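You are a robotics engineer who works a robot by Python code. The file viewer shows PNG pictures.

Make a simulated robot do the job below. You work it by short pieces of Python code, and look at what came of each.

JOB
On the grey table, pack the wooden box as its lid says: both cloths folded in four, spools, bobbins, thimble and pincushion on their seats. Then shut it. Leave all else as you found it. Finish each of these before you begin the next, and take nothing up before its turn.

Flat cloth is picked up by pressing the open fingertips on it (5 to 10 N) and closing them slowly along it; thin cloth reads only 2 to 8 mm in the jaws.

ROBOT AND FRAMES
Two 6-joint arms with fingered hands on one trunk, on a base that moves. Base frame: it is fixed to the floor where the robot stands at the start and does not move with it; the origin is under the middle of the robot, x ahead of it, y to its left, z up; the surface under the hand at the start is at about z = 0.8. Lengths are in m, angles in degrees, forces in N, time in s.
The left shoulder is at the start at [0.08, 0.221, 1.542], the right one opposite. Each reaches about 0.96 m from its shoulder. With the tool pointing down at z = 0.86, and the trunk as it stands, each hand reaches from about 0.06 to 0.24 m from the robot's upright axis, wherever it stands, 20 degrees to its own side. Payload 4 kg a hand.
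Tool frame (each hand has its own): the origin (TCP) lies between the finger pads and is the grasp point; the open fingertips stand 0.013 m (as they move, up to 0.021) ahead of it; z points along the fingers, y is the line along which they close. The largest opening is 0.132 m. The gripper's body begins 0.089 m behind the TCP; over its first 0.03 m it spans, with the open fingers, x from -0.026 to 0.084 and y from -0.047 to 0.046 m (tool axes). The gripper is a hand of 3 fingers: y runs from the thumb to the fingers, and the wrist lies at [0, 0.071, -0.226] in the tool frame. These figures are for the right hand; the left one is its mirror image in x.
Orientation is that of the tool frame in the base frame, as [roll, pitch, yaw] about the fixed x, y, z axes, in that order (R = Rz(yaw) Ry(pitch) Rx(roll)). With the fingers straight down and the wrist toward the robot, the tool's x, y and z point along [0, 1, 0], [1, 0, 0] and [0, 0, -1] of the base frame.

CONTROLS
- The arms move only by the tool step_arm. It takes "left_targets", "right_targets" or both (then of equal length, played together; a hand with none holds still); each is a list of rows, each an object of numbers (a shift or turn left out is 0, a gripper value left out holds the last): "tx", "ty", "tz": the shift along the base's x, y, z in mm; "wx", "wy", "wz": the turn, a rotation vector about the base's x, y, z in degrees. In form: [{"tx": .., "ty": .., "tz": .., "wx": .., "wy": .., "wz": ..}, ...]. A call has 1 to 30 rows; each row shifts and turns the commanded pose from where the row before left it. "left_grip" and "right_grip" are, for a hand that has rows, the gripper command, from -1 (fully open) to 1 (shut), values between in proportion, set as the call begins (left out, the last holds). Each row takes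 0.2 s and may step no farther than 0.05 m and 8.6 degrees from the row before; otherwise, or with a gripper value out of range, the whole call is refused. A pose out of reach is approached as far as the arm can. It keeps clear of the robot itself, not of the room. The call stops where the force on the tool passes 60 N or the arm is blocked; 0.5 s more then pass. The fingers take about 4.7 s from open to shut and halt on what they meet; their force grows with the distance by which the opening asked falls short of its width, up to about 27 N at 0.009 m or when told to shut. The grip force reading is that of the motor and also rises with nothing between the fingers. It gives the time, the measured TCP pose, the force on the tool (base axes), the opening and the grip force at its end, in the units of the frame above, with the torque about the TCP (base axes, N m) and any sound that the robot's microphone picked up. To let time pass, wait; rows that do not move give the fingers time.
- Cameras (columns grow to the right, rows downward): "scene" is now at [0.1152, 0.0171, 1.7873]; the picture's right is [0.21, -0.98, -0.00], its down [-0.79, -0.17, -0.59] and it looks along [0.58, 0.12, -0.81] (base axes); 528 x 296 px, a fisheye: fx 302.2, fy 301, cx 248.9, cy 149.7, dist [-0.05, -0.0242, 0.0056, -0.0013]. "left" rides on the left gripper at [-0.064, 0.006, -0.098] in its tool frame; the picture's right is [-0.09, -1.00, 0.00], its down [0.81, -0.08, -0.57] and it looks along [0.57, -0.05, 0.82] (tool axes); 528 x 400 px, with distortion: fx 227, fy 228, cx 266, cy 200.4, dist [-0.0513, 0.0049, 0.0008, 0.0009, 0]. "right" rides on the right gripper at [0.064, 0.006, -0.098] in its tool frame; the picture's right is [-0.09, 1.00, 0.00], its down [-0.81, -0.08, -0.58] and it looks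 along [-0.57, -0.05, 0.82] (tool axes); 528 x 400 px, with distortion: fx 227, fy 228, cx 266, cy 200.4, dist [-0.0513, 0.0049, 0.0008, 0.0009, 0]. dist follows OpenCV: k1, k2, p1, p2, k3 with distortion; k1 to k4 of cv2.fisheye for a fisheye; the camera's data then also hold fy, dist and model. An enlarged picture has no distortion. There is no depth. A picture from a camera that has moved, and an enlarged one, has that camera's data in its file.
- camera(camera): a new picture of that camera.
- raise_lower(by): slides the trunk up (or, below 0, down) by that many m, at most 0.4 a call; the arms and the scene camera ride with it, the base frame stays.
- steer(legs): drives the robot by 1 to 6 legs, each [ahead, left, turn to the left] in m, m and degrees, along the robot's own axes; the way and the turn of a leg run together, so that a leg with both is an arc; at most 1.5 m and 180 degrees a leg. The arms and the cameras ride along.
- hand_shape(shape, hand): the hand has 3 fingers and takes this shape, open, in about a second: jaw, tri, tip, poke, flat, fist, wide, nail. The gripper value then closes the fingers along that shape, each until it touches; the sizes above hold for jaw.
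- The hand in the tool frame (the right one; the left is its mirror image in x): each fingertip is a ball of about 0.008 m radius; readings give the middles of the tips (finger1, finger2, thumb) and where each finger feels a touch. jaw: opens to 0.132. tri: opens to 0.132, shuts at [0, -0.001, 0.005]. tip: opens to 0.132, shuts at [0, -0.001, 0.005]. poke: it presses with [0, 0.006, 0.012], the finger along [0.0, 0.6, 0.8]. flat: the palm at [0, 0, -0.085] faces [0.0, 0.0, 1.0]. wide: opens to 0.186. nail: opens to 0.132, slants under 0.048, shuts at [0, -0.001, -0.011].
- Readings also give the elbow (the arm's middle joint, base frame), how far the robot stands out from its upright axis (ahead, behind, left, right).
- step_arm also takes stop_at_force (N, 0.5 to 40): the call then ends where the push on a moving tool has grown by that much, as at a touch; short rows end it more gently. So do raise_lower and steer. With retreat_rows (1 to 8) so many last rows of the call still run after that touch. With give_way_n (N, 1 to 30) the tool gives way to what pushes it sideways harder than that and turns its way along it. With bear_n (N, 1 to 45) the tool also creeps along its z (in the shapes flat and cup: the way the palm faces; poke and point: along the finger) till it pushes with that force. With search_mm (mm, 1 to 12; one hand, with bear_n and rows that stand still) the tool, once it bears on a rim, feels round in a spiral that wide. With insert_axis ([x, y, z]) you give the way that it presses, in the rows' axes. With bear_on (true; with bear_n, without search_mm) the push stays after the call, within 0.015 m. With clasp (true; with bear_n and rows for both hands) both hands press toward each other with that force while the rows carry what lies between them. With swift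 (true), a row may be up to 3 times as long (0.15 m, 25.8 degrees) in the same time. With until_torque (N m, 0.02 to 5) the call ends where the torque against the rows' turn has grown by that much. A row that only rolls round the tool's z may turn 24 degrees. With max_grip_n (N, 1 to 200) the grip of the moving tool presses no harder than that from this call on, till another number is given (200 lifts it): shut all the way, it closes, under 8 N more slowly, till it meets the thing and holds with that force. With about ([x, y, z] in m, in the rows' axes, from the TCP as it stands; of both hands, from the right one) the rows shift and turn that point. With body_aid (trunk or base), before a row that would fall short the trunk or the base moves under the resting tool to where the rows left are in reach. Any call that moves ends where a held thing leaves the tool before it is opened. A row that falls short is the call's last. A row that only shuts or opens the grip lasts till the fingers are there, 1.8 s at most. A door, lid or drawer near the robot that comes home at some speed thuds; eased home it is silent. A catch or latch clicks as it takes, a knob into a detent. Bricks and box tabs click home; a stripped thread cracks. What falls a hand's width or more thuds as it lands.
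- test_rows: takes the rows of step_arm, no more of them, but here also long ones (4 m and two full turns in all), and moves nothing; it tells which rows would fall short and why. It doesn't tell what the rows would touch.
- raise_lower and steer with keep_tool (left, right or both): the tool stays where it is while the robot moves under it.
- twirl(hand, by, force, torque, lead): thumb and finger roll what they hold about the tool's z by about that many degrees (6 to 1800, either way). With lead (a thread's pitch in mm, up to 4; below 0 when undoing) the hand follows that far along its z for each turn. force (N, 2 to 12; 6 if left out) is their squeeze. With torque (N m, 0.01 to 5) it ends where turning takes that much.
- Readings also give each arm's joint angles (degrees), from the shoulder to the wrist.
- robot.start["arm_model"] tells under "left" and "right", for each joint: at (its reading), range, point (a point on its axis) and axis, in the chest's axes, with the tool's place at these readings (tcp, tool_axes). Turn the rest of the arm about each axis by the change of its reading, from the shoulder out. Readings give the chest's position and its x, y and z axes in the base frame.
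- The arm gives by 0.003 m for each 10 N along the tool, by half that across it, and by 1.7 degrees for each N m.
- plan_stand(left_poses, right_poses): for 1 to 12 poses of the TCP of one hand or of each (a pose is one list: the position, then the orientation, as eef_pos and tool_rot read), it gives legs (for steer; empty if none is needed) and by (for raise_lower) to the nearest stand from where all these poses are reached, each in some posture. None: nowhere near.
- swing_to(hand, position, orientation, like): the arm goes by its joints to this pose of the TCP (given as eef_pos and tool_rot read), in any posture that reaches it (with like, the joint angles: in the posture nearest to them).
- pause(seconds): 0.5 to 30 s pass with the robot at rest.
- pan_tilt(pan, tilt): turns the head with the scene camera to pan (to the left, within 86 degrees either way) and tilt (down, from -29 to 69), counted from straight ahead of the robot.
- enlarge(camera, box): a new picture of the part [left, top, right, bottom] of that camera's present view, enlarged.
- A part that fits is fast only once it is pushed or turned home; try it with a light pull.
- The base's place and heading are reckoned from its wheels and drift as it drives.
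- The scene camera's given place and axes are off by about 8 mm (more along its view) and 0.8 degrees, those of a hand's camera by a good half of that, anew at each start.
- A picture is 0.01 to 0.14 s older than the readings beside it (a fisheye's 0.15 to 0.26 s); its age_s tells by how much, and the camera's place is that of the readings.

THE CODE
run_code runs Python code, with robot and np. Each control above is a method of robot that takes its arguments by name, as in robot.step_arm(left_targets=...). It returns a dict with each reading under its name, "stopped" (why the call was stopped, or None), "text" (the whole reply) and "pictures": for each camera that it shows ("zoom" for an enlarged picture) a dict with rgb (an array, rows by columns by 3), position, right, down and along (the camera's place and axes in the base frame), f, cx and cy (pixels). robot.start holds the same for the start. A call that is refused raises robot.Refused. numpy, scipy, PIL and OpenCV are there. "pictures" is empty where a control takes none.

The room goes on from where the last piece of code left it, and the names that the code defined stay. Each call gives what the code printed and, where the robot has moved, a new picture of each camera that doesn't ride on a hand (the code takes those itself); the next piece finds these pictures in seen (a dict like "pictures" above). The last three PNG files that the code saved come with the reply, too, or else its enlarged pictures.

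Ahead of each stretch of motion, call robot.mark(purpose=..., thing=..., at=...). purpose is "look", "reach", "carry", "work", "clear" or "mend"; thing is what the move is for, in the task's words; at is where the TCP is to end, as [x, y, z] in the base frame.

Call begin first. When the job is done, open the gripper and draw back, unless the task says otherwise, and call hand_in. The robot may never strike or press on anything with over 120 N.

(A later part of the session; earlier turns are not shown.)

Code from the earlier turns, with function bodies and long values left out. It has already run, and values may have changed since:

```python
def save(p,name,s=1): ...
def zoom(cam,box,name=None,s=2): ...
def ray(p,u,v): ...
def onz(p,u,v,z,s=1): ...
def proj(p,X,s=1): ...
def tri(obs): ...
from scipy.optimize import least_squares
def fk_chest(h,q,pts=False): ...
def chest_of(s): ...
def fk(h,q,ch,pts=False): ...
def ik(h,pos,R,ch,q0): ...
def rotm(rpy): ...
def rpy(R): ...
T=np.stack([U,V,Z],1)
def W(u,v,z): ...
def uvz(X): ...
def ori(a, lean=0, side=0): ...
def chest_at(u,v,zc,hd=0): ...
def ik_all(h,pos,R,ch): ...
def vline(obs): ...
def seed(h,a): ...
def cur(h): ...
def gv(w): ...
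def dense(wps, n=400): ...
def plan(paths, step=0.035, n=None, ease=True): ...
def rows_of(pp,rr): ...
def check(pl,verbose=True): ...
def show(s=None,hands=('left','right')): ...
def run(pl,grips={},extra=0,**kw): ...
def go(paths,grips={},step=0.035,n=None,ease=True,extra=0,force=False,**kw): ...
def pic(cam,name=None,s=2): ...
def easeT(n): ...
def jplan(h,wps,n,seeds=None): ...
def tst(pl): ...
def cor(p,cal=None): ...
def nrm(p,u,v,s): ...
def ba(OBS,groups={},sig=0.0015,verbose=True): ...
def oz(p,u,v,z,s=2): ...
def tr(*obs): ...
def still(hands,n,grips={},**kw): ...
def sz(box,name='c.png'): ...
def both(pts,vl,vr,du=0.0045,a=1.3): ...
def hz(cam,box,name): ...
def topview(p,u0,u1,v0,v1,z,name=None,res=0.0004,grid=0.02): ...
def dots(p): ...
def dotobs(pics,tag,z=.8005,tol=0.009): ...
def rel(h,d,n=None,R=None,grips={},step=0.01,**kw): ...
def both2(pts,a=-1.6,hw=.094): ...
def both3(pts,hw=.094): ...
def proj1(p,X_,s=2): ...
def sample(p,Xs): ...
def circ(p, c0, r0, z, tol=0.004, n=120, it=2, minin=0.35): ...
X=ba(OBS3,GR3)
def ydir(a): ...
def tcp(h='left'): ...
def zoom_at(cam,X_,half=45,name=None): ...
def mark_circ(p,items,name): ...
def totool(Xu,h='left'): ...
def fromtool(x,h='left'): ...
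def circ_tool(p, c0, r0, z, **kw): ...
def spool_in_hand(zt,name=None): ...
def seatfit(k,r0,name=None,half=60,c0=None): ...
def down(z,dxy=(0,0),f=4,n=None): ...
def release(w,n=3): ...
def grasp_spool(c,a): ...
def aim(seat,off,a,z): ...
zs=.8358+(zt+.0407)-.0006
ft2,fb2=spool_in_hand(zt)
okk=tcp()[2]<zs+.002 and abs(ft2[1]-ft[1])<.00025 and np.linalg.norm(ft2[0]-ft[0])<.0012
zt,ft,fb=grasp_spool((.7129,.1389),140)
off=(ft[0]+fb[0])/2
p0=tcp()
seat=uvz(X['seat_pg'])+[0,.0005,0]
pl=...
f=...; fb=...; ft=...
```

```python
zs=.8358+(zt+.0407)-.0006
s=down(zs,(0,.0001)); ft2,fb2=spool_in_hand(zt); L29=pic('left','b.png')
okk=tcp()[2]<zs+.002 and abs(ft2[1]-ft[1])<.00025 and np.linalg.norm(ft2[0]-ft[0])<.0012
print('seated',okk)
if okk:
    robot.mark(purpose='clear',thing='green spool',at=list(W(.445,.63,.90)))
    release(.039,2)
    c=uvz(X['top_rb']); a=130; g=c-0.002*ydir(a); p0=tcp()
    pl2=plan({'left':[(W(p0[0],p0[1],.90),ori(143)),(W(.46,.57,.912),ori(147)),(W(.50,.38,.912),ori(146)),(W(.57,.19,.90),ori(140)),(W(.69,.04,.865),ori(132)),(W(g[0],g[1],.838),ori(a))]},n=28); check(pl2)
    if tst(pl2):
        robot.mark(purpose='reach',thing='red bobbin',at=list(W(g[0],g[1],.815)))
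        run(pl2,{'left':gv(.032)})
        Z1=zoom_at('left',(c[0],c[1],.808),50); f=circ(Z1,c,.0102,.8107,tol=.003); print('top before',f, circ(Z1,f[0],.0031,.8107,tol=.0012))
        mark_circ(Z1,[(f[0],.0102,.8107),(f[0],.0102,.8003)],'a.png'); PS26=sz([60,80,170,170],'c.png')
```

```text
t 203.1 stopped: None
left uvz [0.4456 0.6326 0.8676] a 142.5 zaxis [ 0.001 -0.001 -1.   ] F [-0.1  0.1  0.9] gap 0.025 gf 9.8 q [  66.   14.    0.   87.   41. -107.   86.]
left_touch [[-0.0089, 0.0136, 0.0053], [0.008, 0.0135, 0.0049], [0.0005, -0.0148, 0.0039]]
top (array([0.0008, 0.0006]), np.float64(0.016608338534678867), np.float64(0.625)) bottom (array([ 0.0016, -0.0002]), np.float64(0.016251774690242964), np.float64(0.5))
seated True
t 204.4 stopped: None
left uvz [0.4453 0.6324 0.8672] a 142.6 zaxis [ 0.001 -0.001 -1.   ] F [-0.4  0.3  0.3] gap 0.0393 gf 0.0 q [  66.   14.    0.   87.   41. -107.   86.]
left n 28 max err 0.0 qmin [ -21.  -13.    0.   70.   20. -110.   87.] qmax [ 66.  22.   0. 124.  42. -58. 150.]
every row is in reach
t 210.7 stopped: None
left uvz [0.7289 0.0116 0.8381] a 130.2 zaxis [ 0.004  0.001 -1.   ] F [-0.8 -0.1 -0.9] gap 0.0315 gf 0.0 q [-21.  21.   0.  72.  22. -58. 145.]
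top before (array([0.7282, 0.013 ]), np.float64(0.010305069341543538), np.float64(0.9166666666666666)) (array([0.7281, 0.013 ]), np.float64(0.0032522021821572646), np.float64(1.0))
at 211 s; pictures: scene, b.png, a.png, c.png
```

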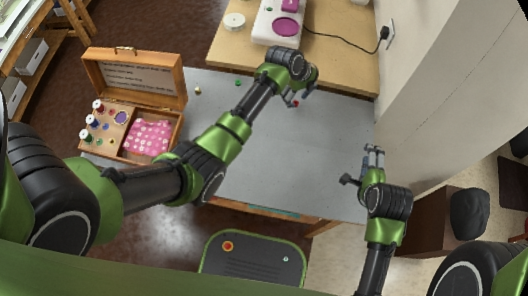

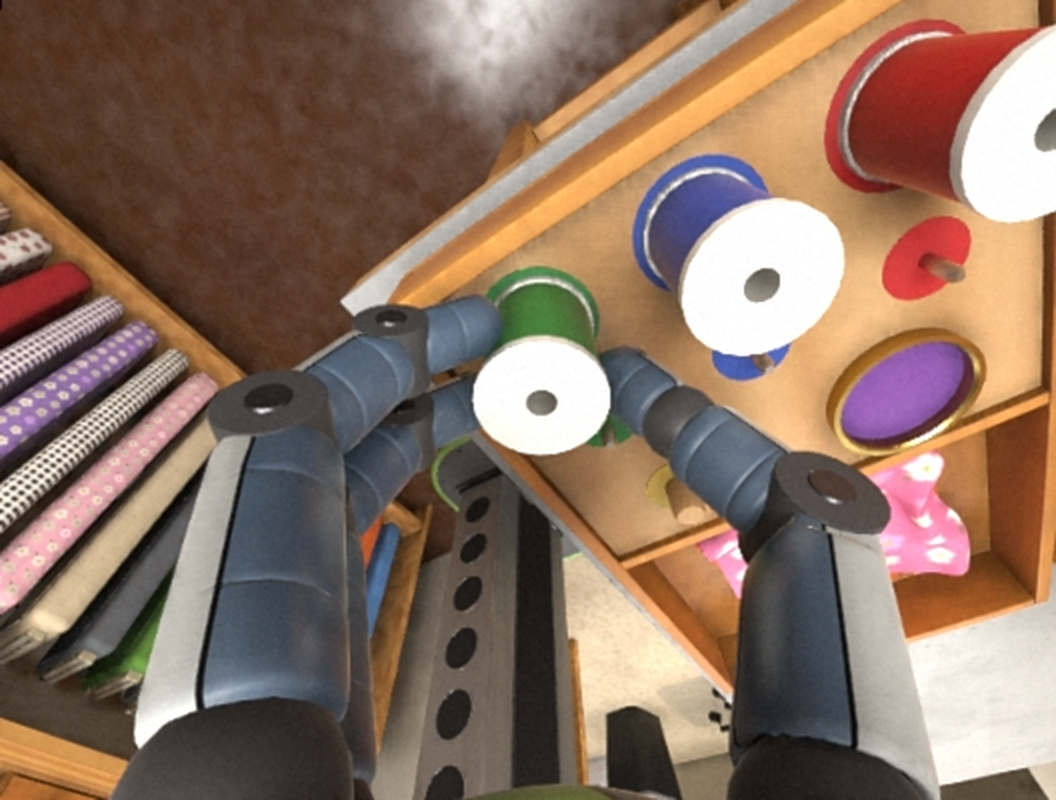

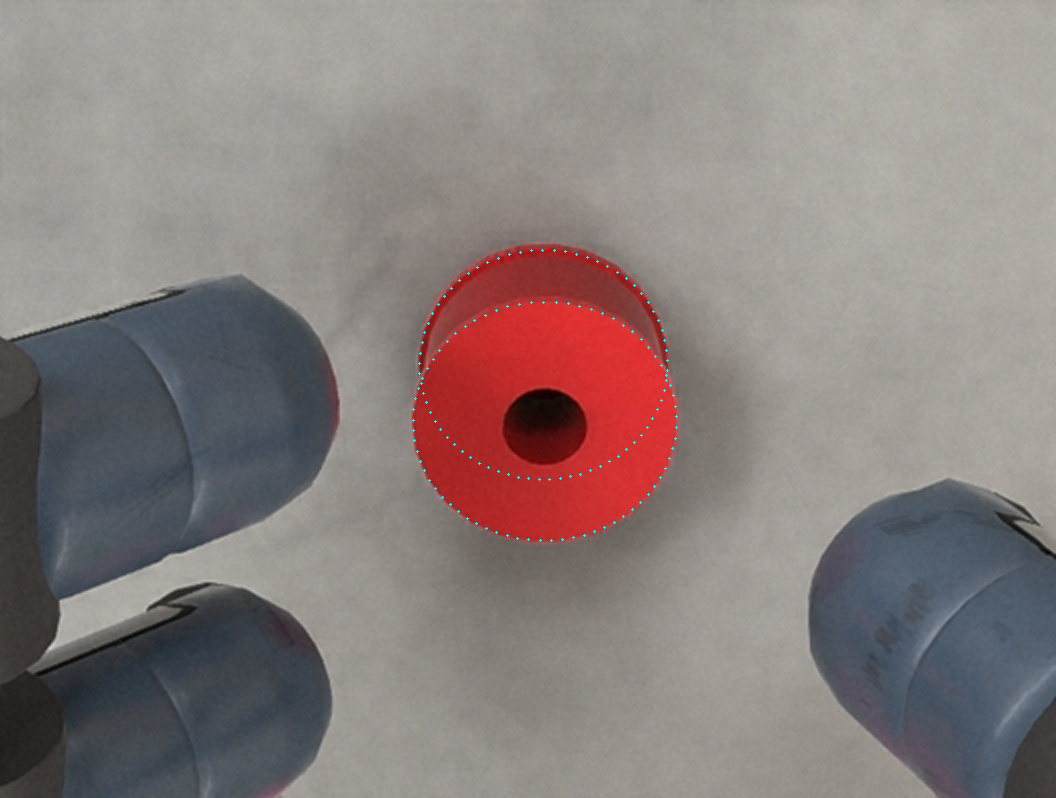

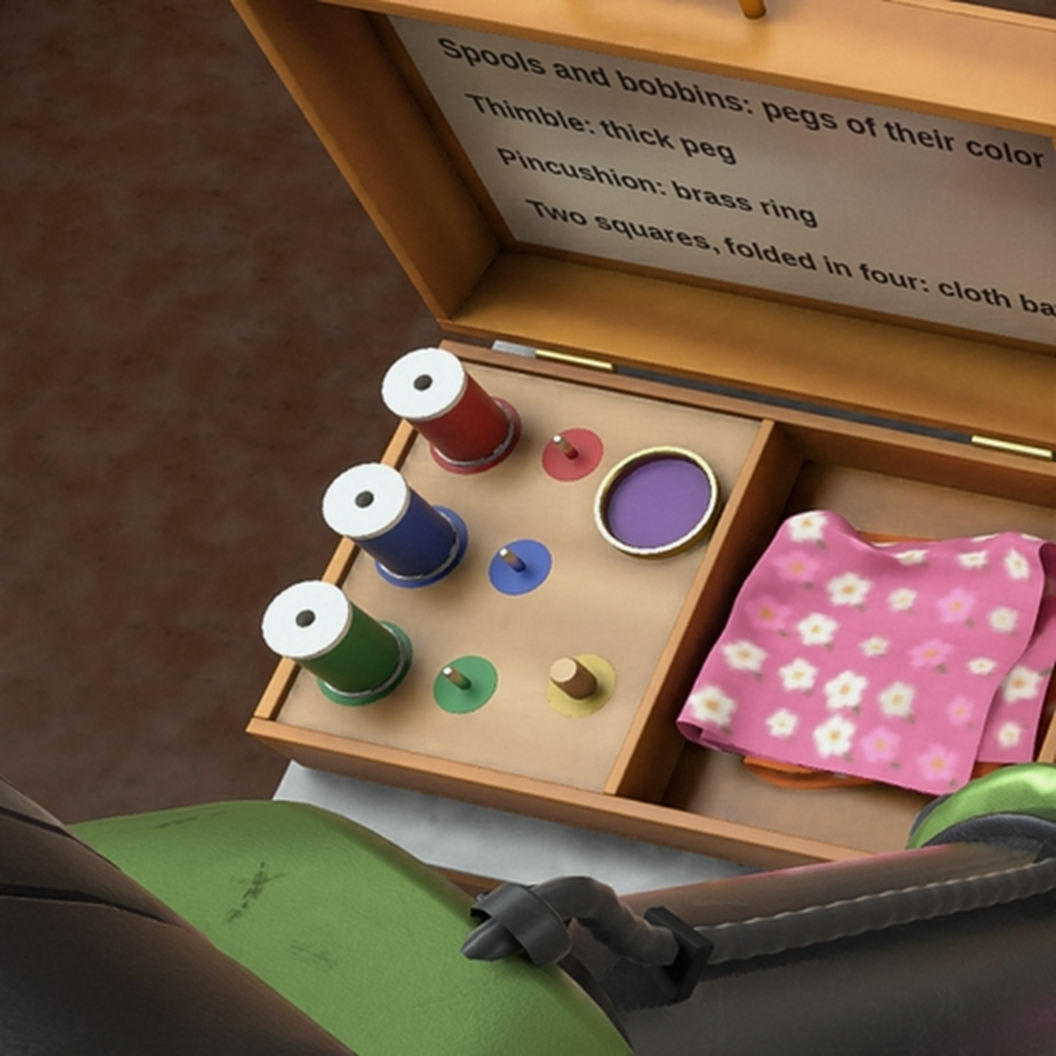

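```python
def bob_in_hand(zt,name=None,c0=(0,.002)):
    Zp=hz('left',[228,140,312,204],None)
    ft,q=circ_tool(Zp,c0,.0103,zt,tol=.003,it=3)
    fh,q=circ_tool(Zp,ft[0] if ft else c0,.00325,zt,tol=.0012,it=2)
    fb,q=circ_tool(Zp,ft[0] if ft else c0,.0103,zt+.0112,tol=.0012,minin=.12,it=2)
    print('top',ft,'\nhole',fh,'\nbottom',fb)
    if name: mark_circ(q,[(ft[0] if ft else c0,.0103,zt),(ft[0] if ft else c0,.0103,zt+.0112)],name)
    return ft,fh,fb
g=np.array([*f[0],0])-0.002*ydir(130); p0=tcp()
s=down(.8148,(g[0]-p0[0],g[1]-p0[1]),f=3)
still(('left',),5,{'left':1},max_grip_n=7)
zt=tcp()[2]-.811; print(zt); bob_in_hand(zt,'a.png')
robot.mark(purpose='carry',thing='red bobbin',at=list(W(.555,.588,.853)))
rel('left',[0,0,.025],step=.01)
ft,fh,fb=bob_in_hand(zt,'b.png')
```

```text
t 213.2 stopped: None
left uvz [0.7293 0.0132 0.8142] a 130.2 zaxis [ 0.003  0.002 -1.   ] F [-0.9 -1.1  0.9] gap 0.034 gf 0.1 q [-21.  21.   0.  67.  23. -55. 143.]
left_touch [[-0.0094, 0.0229, 0.0134], [0.0128, 0.0223, 0.0137], None]
t 215.5 stopped: None
left uvz [0.7291 0.0133 0.814 ] a 130.2 zaxis [ 0.003  0.002 -1.   ] F [-1.1 -0.2  0.6] gap 0.015 gf 6.9 q [-21.  21.   0.  67.  23. -54. 143.]
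left_touch [[-0.0075, 0.0092, 0.0074], [0.0081, 0.0084, 0.0058], [0.0001, -0.0091, 0.003]]
0.0029999999999998916
top (array([0.0013, 0.0009]), np.float64(0.010327514081280166), np.float64(0.48333333333333334)) 
hole (array([0.0013, 0.001 ]), np.float64(0.003273030638308979), np.float64(1.0)) 
bottom (array([0.0013, 0.0012]), np.float64(0.010580065212469646), np.float64(0.45))
t 217.3 stopped: None
left uvz [0.7296 0.0136 0.8387] a 130.2 zaxis [ 0.003  0.002 -1.   ] F [-0.6 -0.4 -1. ] gap 0.015 gf 7.3 q [-21.  21.   0.  72.  22. -59. 145.]
left_touch [[-0.0066, 0.0087, 0.0045], [0.0081, 0.0075, 0.0051], [0.0004, -0.009, 0.0026]]
top (array([0.0013, 0.0008]), np.float64(0.01032662115257581), np.float64(0.48333333333333334)) 
hole (array([0.0013, 0.0009]), np.float64(0.0032859210803517776), np.float64(1.0)) 
bottom (array([0.0014, 0.0007]), np.float64(0.010518174168336553), np.float64(0.5166666666666667))
at 217 s; pictures: scene, a.png, b.png
```

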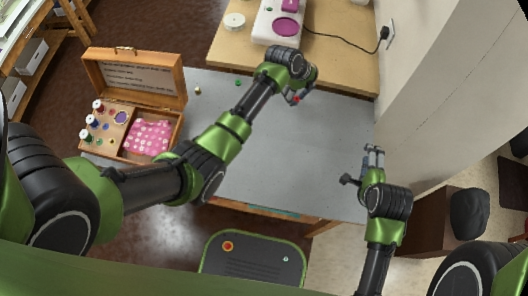

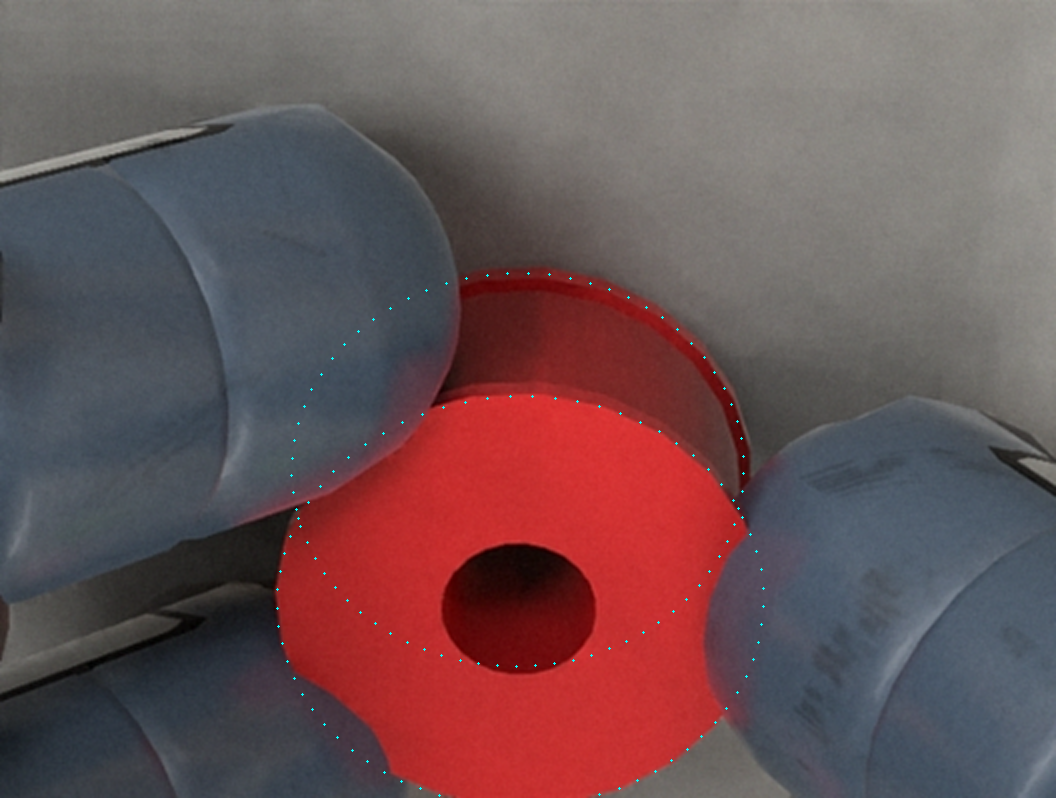

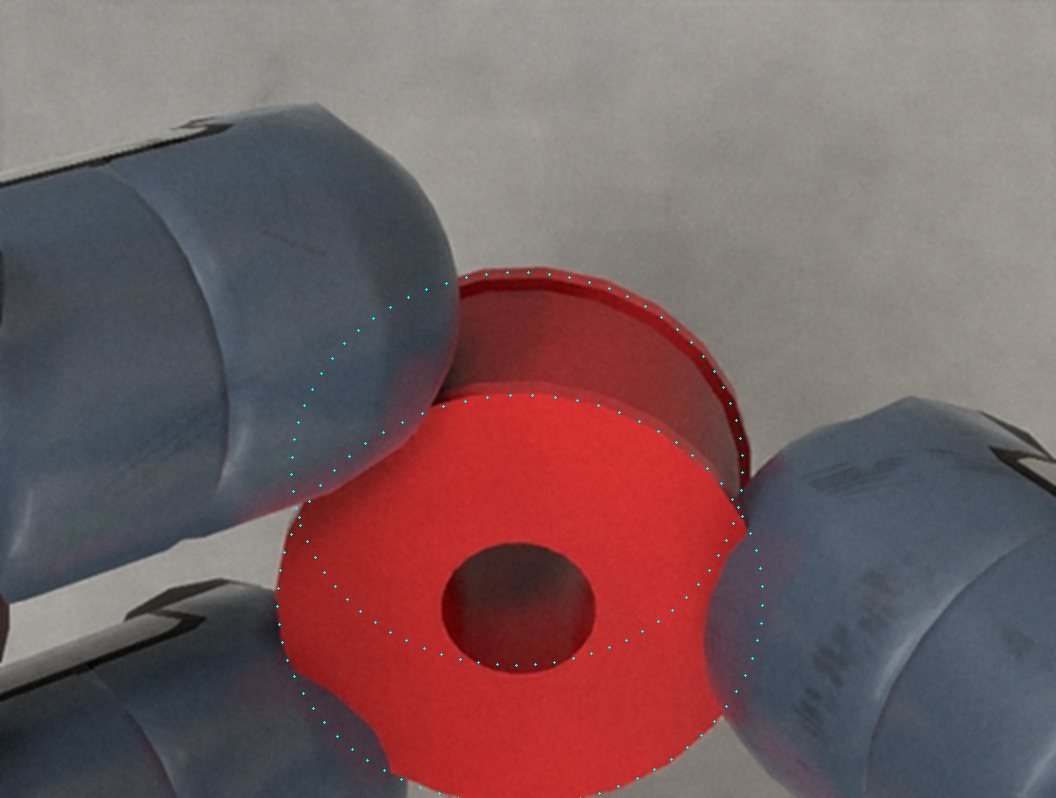

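```python
def toolcam(p):
    p_,R_=cur('left'); cp=cor(p); q=dict(cp); q['position']=R_.T@(cp['position']-p_)
    for k in ('right','down','along'): q[k]=R_.T@cp[k]
    return q
Lq=pic('left','a.png'); TC=toolcam(Lq); print(TC['position'])
def onx(u,v,x):
    o,d=ray(TC,(u+.5)/2-.5,(v+.5)/2-.5); return o+d*(x-o[0])/d[0]
print('gap 18: mid',onx(401,319,-.0225),'knuckle',onx(281,397,-.028),'thumb knuckle',onx(816,483,-.016),'thumb mid',onx(660,415,0),'tip',onx(480,325,-.012))
print('open: mid',onx(213,322,-.0225),'knuckle',onx(168,415,-.028),'thumb knuckle',onx(897,515,-.016))
def hand_pts(gap):
    e=(gap-.018)/2; out=[]
    for x in (-.012,.012):
        ch_=[(.0165+e,.005,.0085),(.032+e*.9,-.015,.0105),(.045+e*.55,-.039,.0125)]
        for A,B in zip(ch_[:-1],ch_[1:]):
            for t in np.linspace(0,1,8): out.append((x*(1+.1*t),*(np.array(A)*(1-t)+np.array(B)*t)))
    ch_=[(-.018-e,.004,.0095),(-.03-e*.9,-.015,.0105),(-.047-e*.55,-.04,.0135)]
    for A,B in zip(ch_[:-1],ch_[1:]):
        for t in np.linspace(0,1,8): out.append((0,*(np.array(A)*(1-t)+np.array(B)*t)))
    return np.array(out)
CYL={'rs':(.5546,.6337,.0165,.877),'bs':(.4994,.633,.0165,.877),'gs':(.4446,.6324,.0165,.877),'ring':(.543,.5445,.0265,.846),'pt':(.4563,.5403,.007,.851)}
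def clear(c,z,a,gap,cyl=CYL):
    H=hand_pts(gap); Pw=(T.T@ori(a)@H[:,:3].T).T+[c[0],c[1],z]; o={}
    for k,(u,v,r_,zt_) in cyl.items():
        dr=np.maximum(np.hypot(Pw[:,0]-u,Pw[:,1]-v)-r_,0); dz=np.maximum(Pw[:,2]-zt_,0); o[k]=round(float((np.hypot(dr,dz)-H[:,3]).min()*1000),1)
    return o
print(circ(PS26,(.543,.545),.0255,.846,tol=.003))
for a in (150,160,170,180,190):
    R_=T.T@ori(a); o=R_@np.array([.0013,.0009,0])
    print(a,clear((.5547-o[0],.5885-o[1]),.853,a,.022),clear((.5-o[0],.588-o[1]),.852,a,.022))
```

```text
[-0.0633  0.0081 -0.0984]
gap 18: mid [-0.0225  0.0307 -0.0164] knuckle [-0.028   0.0373 -0.0517] thumb knuckle [-0.016  -0.0408 -0.0488] thumb mid [ 0.     -0.0281 -0.0117] tip [-0.012   0.0169  0.0046]
open: mid [-0.0225  0.0645 -0.0228] knuckle [-0.028   0.0488 -0.0567] thumb knuckle [-0.016  -0.0508 -0.0547]
None
150 {'rs': -0.8, 'bs': 2.7, 'gs': 45.3, 'ring': 9.5, 'pt': 68.3} {'rs': 39.0, 'bs': -1.3, 'gs': 2.2, 'ring': 4.6, 'pt': 36.7}
160 {'rs': 3.9, 'bs': 1.3, 'gs': 47.0, 'ring': 6.0, 'pt': 64.2} {'rs': 32.1, 'bs': 3.5, 'gs': 0.7, 'ring': 6.9, 'pt': 32.4}
170 {'rs': 7.7, 'bs': 2.7, 'gs': 44.5, 'ring': 2.5, 'pt': 60.3} {'rs': 24.9, 'bs': 7.3, 'gs': 2.2, 'ring': 9.9, 'pt': 27.9}
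180 {'rs': 11.4, 'bs': 6.6, 'gs': 44.3, 'ring': -0.9, 'pt': 57.6} {'rs': 17.5, 'bs': 11.0, 'gs': 6.2, 'ring': 13.5, 'pt': 23.7}
190 {'rs': 15.2, 'bs': 12.3, 'gs': 46.3, 'ring': -3.9, 'pt': 56.5} {'rs': 10.6, 'bs': 14.8, 'gs': 12.1, 'ring': 17.3, 'pt': 20.1}
at 217 s; pictures: a.png
```

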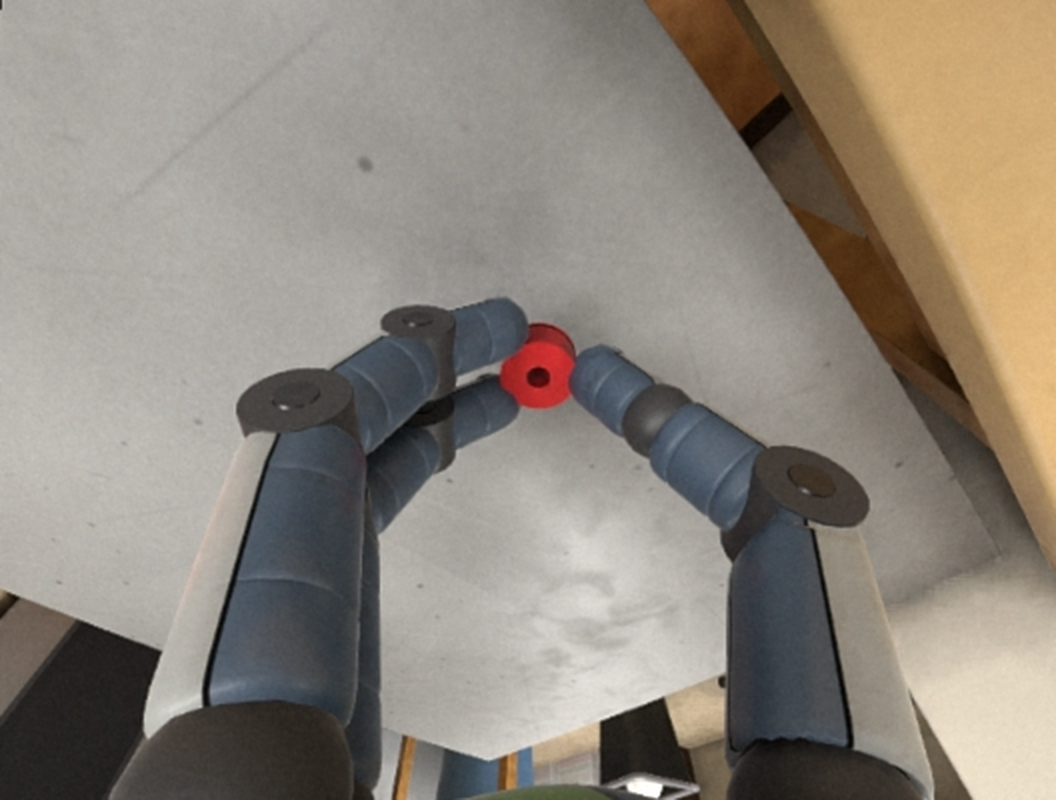

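```python
off=fh[0]; p0=tcp(); seat=uvz(X['seat_sr'])+[0,.0006,0]
pl=plan({'left':[(W(.68,.07,.88),ori(135)),(W(.54,.24,.905),ori(160)),(W(.515,.42,.908),ori(170)),(W(.542,.56,.90),ori(170)),(W(seat[0]+.0005,seat[1],.885),ori(170)),aim(seat,off,170,.8675)]},n=29); check(pl)
if tst(pl):
    run(pl)
    f=seatfit('sr',.0129,'a.png',half=40); ft,fh,fb=bob_in_hand(zt); print('bobbin',fromtool((*fh[0],zt+.0112)),'want',seat)
    L28=pic('left','b.png')
```

```text
left n 29 max err 0.0 qmin [-20. -15.   0.  71.  15. -86. 120.] qmax [ 51.  22.   0. 125.  35. -58. 158.]
every row is in reach
t 224.5 stopped: None
left uvz [0.5557 0.5889 0.8676] a 169.8 zaxis [ 0.001 -0.004 -1.   ] F [ 0.3 -0.2 -0.3] gap 0.0138 gf 7.1 q [ 51.  12.   0.  90.  35. -82. 120.]
left_touch [[-0.0066, 0.0085, 0.0044], [0.0085, 0.0081, 0.0052], [-0.0001, -0.0094, 0.004]]
seat sr (array([0.5552, 0.5892]), np.float64(0.012864530864611834), np.float64(0.4666666666666667))
top (array([0.0008, 0.0005]), np.float64(0.010282797393590512), np.float64(0.5333333333333333)) 
hole (array([0.0008, 0.0005]), np.float64(0.0032630177851318107), np.float64(1.0)) 
bottom (array([0.0015, 0.    ]), np.float64(0.010085951791567935), np.float64(0.44166666666666665))
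bobbin [0.555  0.5881 0.8534] want [0.5547 0.5887 0.8358]
at 224 s; pictures: scene, a.png, b.png
```

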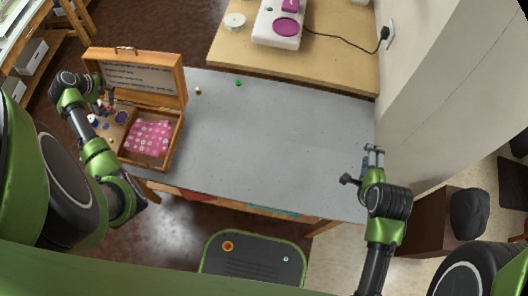

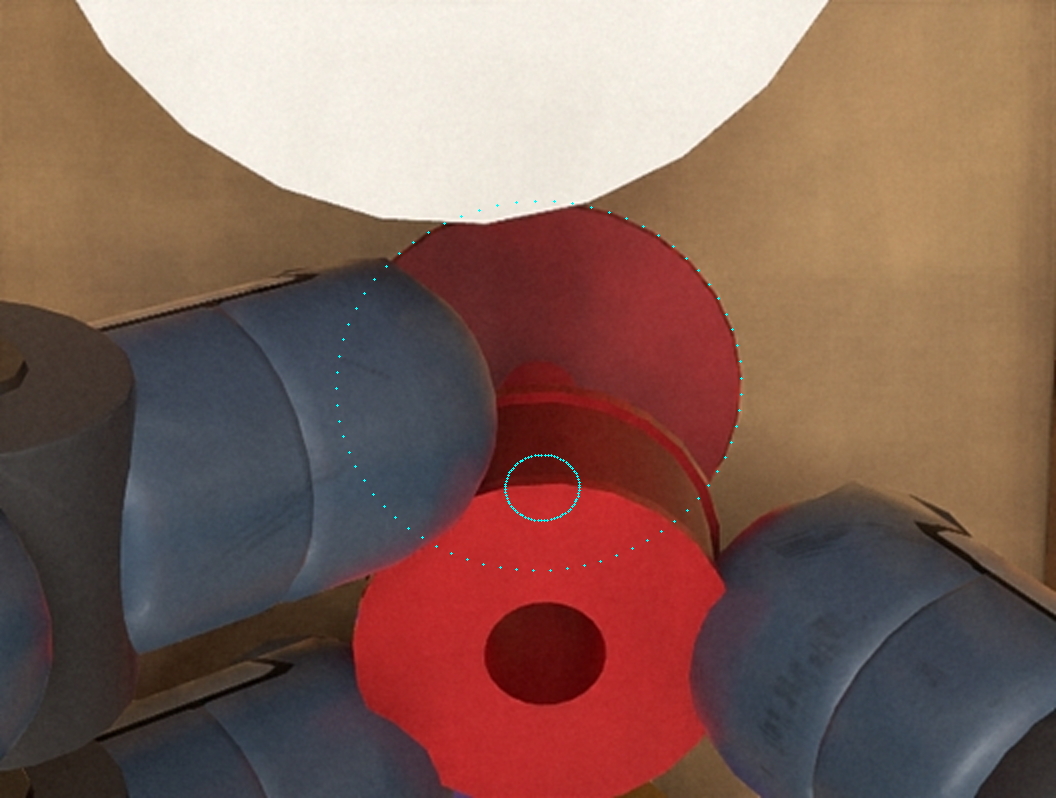

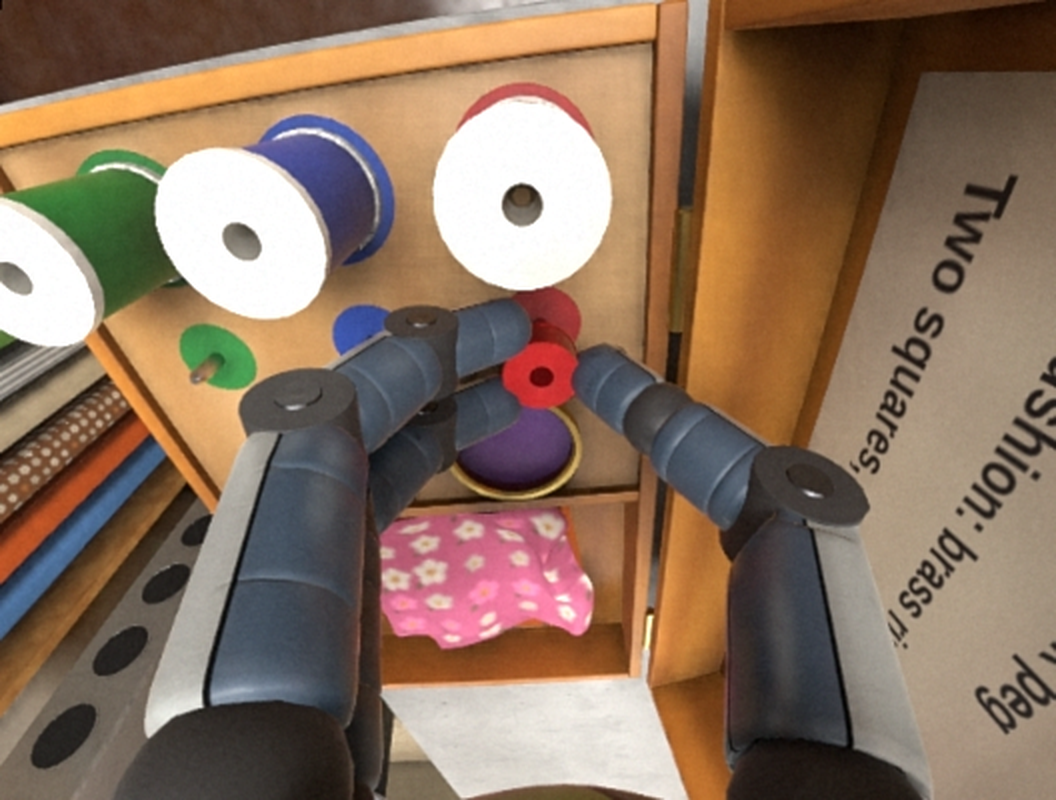

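```python
s=down(.8530,(0,.0009),f=3,n=5)
ft2,fh2,fb2=bob_in_hand(zt,'a.png'); print('bobbin',fromtool((*fh2[0],zt+.0112)))
L29=pic('left','b.png')
```

```text
t 226.0 stopped: None
left uvz [0.5555 0.59   0.8538] a 169.8 zaxis [ 0.001 -0.004 -1.   ] F [ 0.4 -0.4 -0.5] gap 0.0138 gf 6.9 q [ 51.  12.   0.  88.  35. -80. 118.]
left_touch [[-0.007, 0.0079, 0.0055], [0.0085, 0.008, 0.0054], [-0.0007, -0.0094, 0.0041]]
top (array([0.0008, 0.0005]), np.float64(0.010249623576106313), np.float64(0.5333333333333333)) 
hole (array([0.0008, 0.0005]), np.float64(0.00325887225541477), np.float64(0.7666666666666667)) 
bottom (array([0.0009, 0.0005]), np.float64(0.010516466888830537), np.float64(0.325))
bobbin [0.5549 0.5893 0.8396]
at 226 s; pictures: scene, a.png, b.png
```

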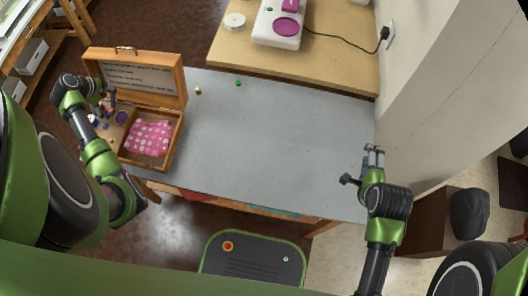

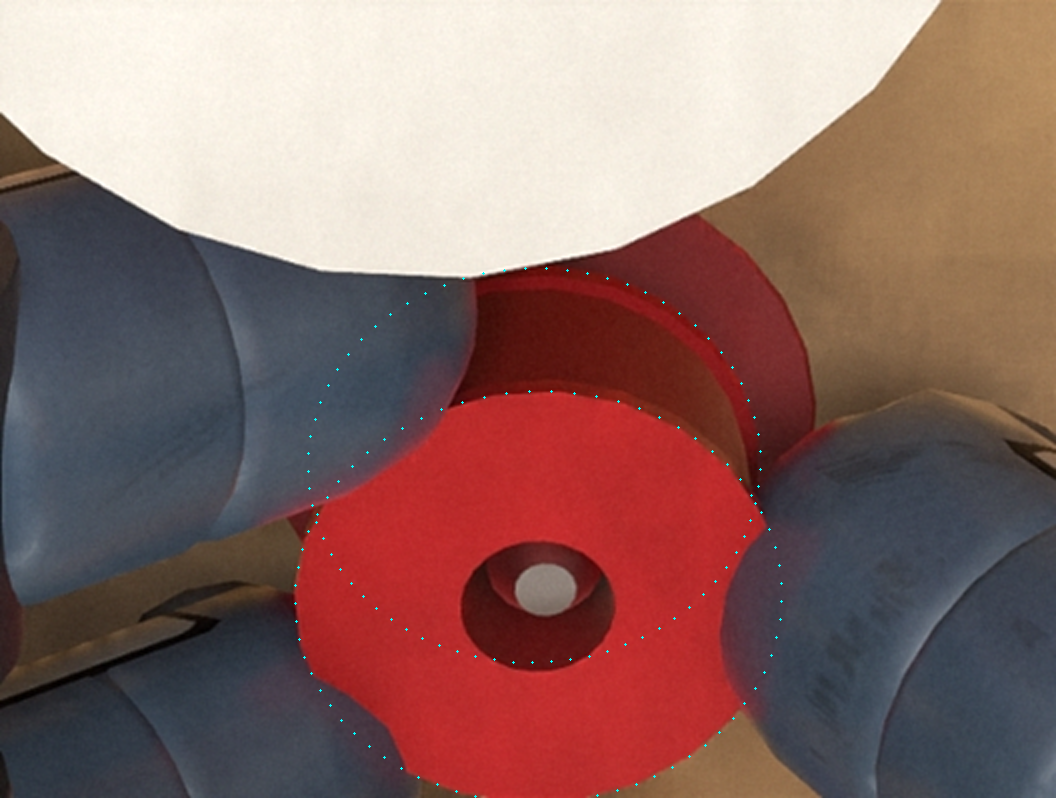

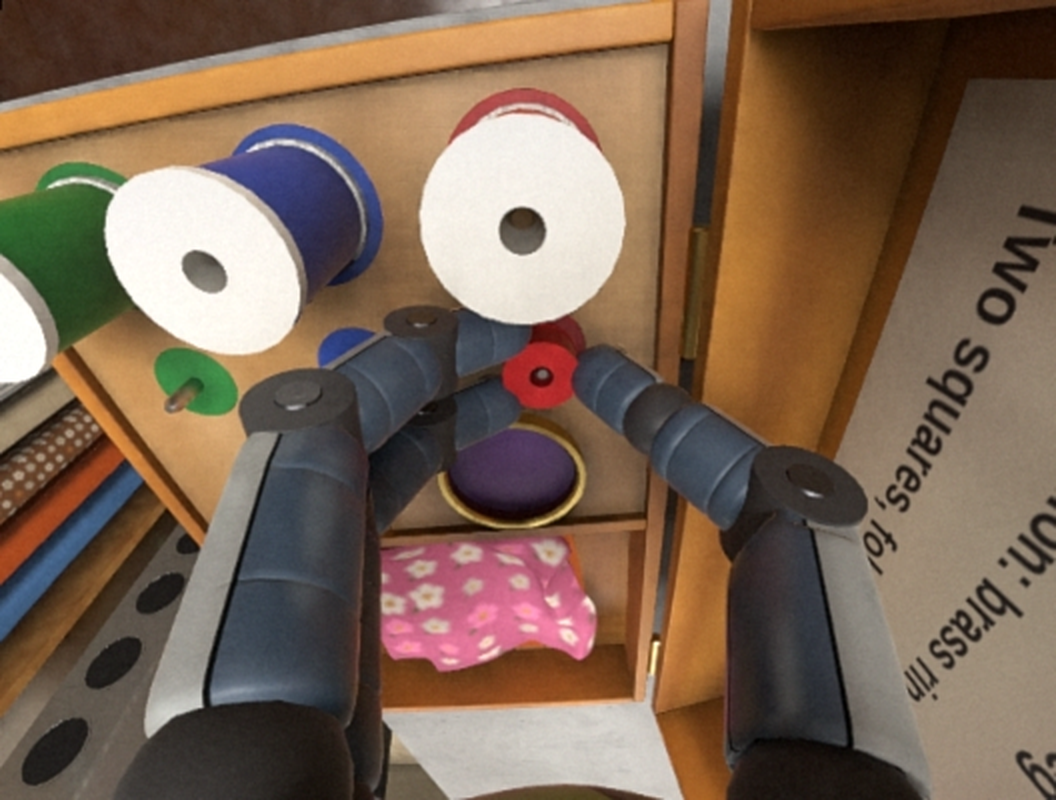

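```python
robot.mark(purpose='clear',thing='red bobbin',at=list(W(.555,.588,.895)))
release(.021,2)
c=uvz(X['top_gb'])+[.0006,-.0003,0]; a=150; g=c-0.001*ydir(a); p0=tcp()
pl2=plan({'left':[(W(p0[0],p0[1],.887),ori(170)),(W(.535,.54,.905),ori(170)),(W(.515,.40,.908),ori(166)),(W(.545,.27,.905),ori(158)),(W(.68,.215,.88),ori(152)),(W(g[0],g[1],.84),ori(a))]},n=25); check(pl2)
if tst(pl2):
    robot.mark(purpose='reach',thing='green bobbin',at=list(W(g[0],g[1],.815)))
    run(pl2,{'left':gv(.032)})
    Z1=zoom_at('left',(c[0],c[1],.808),50); f=circ(Z1,c,.0102,.811,tol=.003); print('top before',f, circ(Z1,f[0],.0031,.811,tol=.0012))
    mark_circ(Z1,[(f[0],.0102,.811),(f[0],.0102,.7998)],'a.png'); PS26=sz([60,80,170,170],'c.png')
```

```text
t 227.3 stopped: None
left uvz [0.5554 0.59   0.8536] a 169.8 zaxis [ 0.001 -0.004 -1.   ] F [ 0.1 -0.3  0. ] gap 0.022 gf 0.0 q [ 51.  12.   0.  88.  35. -80. 118.]
left n 25 max err 0.0 qmin [ -0. -14.   0.  74.  18. -87. 118.] qmax [ 51.  20.   0. 124.  35. -59. 152.]
every row is in reach
t 233.5 stopped: None
left uvz [0.7642 0.2094 0.8404] a 150.2 zaxis [ 0.002  0.003 -1.   ] F [-0.7  0.5  0.3] gap 0.033 gf 0.0 q [ -0.  19.   0.  76.  21. -60. 145.]
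top before (array([0.7632, 0.211 ]), np.float64(0.010278135136945882), np.float64(0.8916666666666667)) (array([0.7632, 0.2109]), np.float64(0.0032361026662396423), np.float64(1.0))
at 234 s; pictures: scene, a.png, c.png
```

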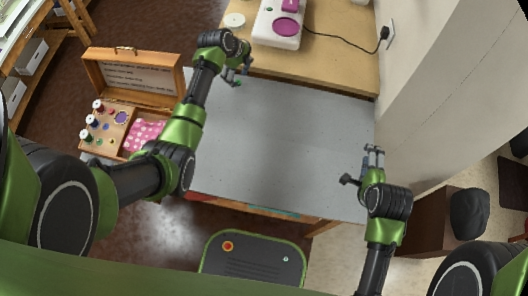

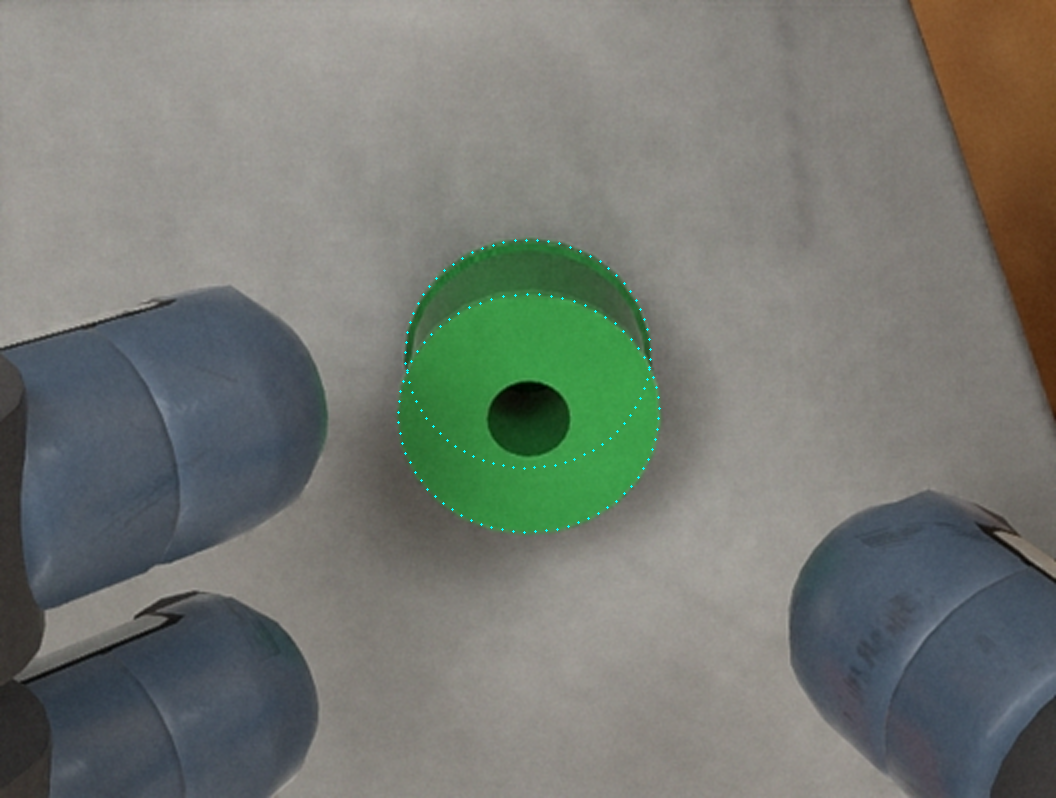

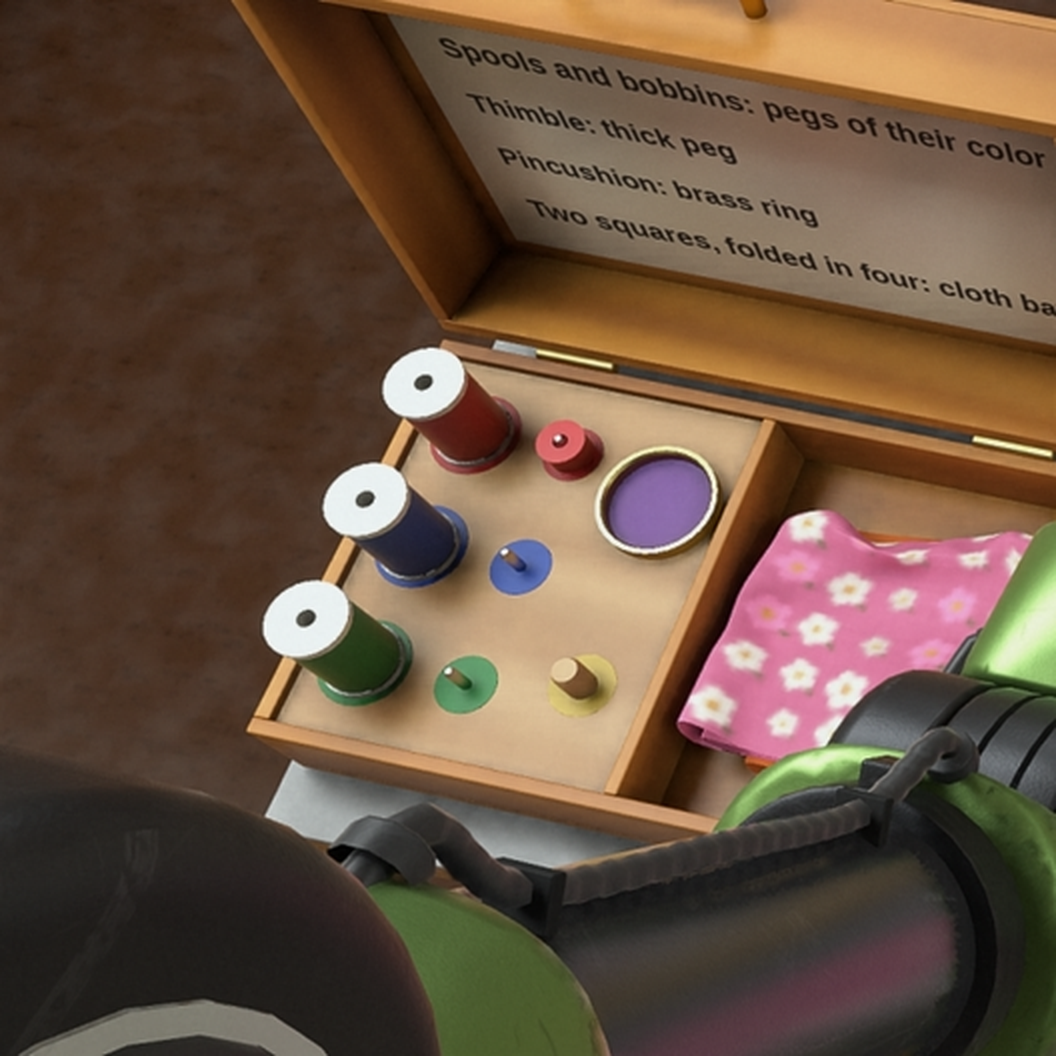

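```python
def grasp_bob(c,a):
    g=np.array([c[0],c[1],0])-0.001*ydir(a); p0=tcp()
    down(.8148,(g[0]-p0[0],g[1]-p0[1]),f=3)
    still(('left',),5,{'left':1},max_grip_n=7)
    zt=tcp()[2]-.811; print(zt); ft,fh,fb=bob_in_hand(zt); return zt,ft,fh,fb
zt,ft,fh,fb=grasp_bob(f[0],150)
off=fh[0]; p0=tcp(); seat=uvz(X['seat_sg'])+[0,.0008,0]
robot.mark(purpose='carry',thing='green bobbin',at=list(W(seat[0],seat[1],.852)))
pl=plan({'left':[(W(p0[0]-.002,p0[1],.835),ori(150)),(W(.67,.215,.88),ori(152)),(W(.545,.28,.903),ori(160)),(W(.485,.43,.905),ori(168)),(W(.452,.555,.897),ori(175)),(W(seat[0]+.001,seat[1],.884),ori(176)),aim(seat,off,176,.868)]},n=29); check(pl)
if tst(pl):
    run(pl)
    f=seatfit('sg',.0129,'a.png',half=40); ft,fh,fb=bob_in_hand(zt); print('bobbin',fromtool((*fh[0],zt+.0112)),'want',seat)
    L28=pic('left','b.png')
```

```text
t 235.2 stopped: None
left uvz [0.7637 0.2108 0.8144] a 150.2 zaxis [ 0.001  0.002 -1.   ] F [-0.2  0.1  0.4] gap 0.033 gf 0.1 q [ -0.  19.   0.  71.  23. -56. 143.]
left_touch [None, None, [0.0008, -0.027, 0.0144]]
t 237.6 stopped: None
left uvz [0.7635 0.2109 0.8142] a 150.2 zaxis [ 0.     0.004 -1.   ] F [-0.9  0.1  0.6] gap 0.0138 gf 6.9 q [ -0.  19.   0.  71.  22. -56. 143.]
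left_touch [[-0.0077, 0.0104, 0.0077], [0.0077, 0.0092, 0.0053], [-0.0012, -0.0082, 0.0038]]
0.0031999999999999806
top (array([0.0002, 0.0019]), np.float64(0.010331625068897348), np.float64(0.5)) 
hole (array([0.0002, 0.002 ]), np.float64(0.003287571965908593), np.float64(1.0)) 
bottom (array([0.0002, 0.0023]), np.float64(0.010502389434389976), np.float64(0.4666666666666667))
left n 29 max err 0.0 qmin [ -0. -15.   0.  69.  18. -90. 117.] qmax [ 63.  20.   0. 125.  36. -55. 153.]
every row is in reach
t 243.9 stopped: None
left uvz [0.4473 0.5888 0.8684] a 175.9 zaxis [ 0. -0. -1.] F [-0.5  0.4 -0.6] gap 0.014 gf 7.3 q [ 63.   2.   0. 103.  36. -87. 116.]
left_touch [[-0.0081, 0.0098, 0.0053], [0.0065, 0.0094, 0.0054], [-0.0009, -0.0077, 0.0038]]
seat sg (array([0.4439, 0.5879]), np.float64(0.013888628178885363), np.float64(0.4583333333333333))
top (array([0.0001, 0.0021]), np.float64(0.010258859632047401), np.float64(0.5333333333333333)) 
hole (array([0.    , 0.0022]), np.float64(0.003274304405005236), np.float64(1.0)) 
bottom (array([0.0006, 0.0014]), np.float64(0.010046267732183282), np.float64(0.4583333333333333))
bobbin [0.4451 0.5889 0.854 ] want [0.4454 0.5879 0.8359]
at 244 s; pictures: scene, a.png, b.png
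```

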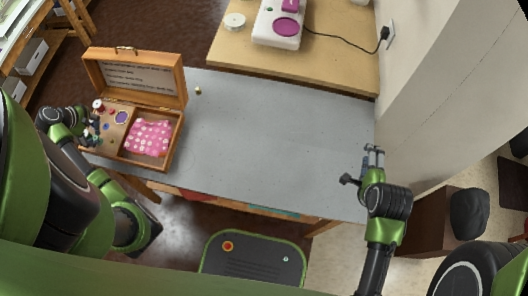

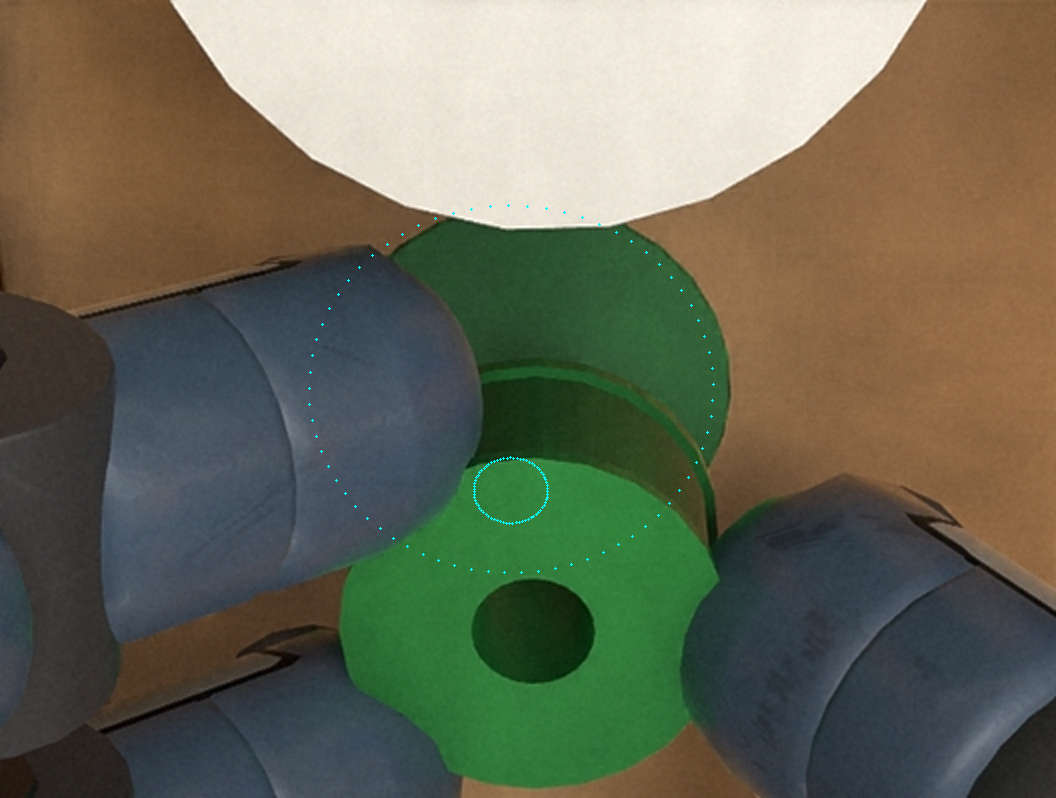

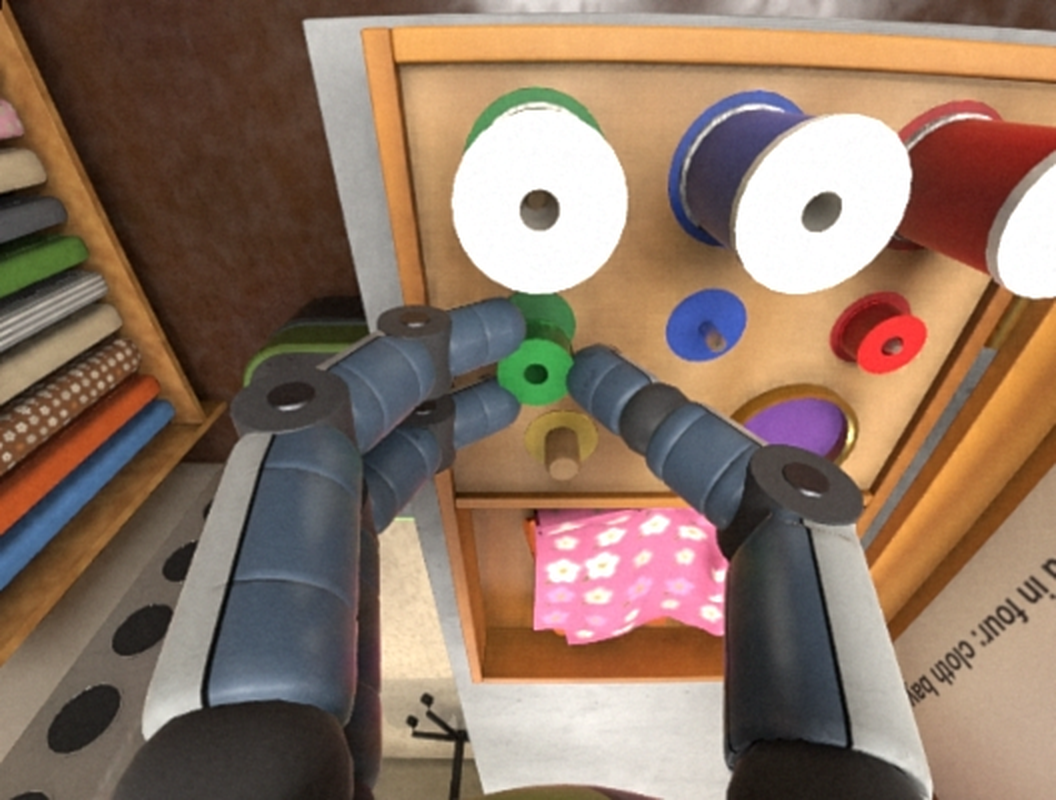

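```python
fbs=seatfit('sb',.0129,None,half=35); print('green from blue',fbs[0]+(uvz(X['seat_sg'])-uvz(X['seat_sb']))[:2])
Zp=zoom_at('left',(.4454,.5871,.8358),40)
pts=np.array([oz(Zp,u,v,.8358)[:2] for u,v in [(395,252),(440,222),(630,225),(690,265),(722,320),(731,380),(720,440)]])
r_=least_squares(lambda c:np.linalg.norm(pts-c,axis=1)-.0129,[.445,.588]); print(r_.x,r_.fun)
Zq=zoom_at('left',(.4563,.5403,.843),35,'a.png'); print('thimble seat',circ(Zq,(.455,.541),.0143,.8358,tol=.003,minin=.2),'peg top',circ(Zq,(.456,.5403),.006,.851,tol=.002))
```

```text
seat sb (array([0.4996, 0.5889]), np.float64(0.012836299926339494), np.float64(1.0))
green from blue [0.445  0.5883]
[0.4452 0.5882] [-0.0001 -0.0001 -0.0001  0.0002  0.0001 -0.0001 -0.0002]
thimble seat (array([0.4554, 0.5415]), np.float64(0.013798905642013446), np.float64(0.8166666666666667)) peg top (array([0.4556, 0.5409]), np.float64(0.005149034361513194), np.float64(0.9833333333333333))
at 244 s; pictures: a.png
```

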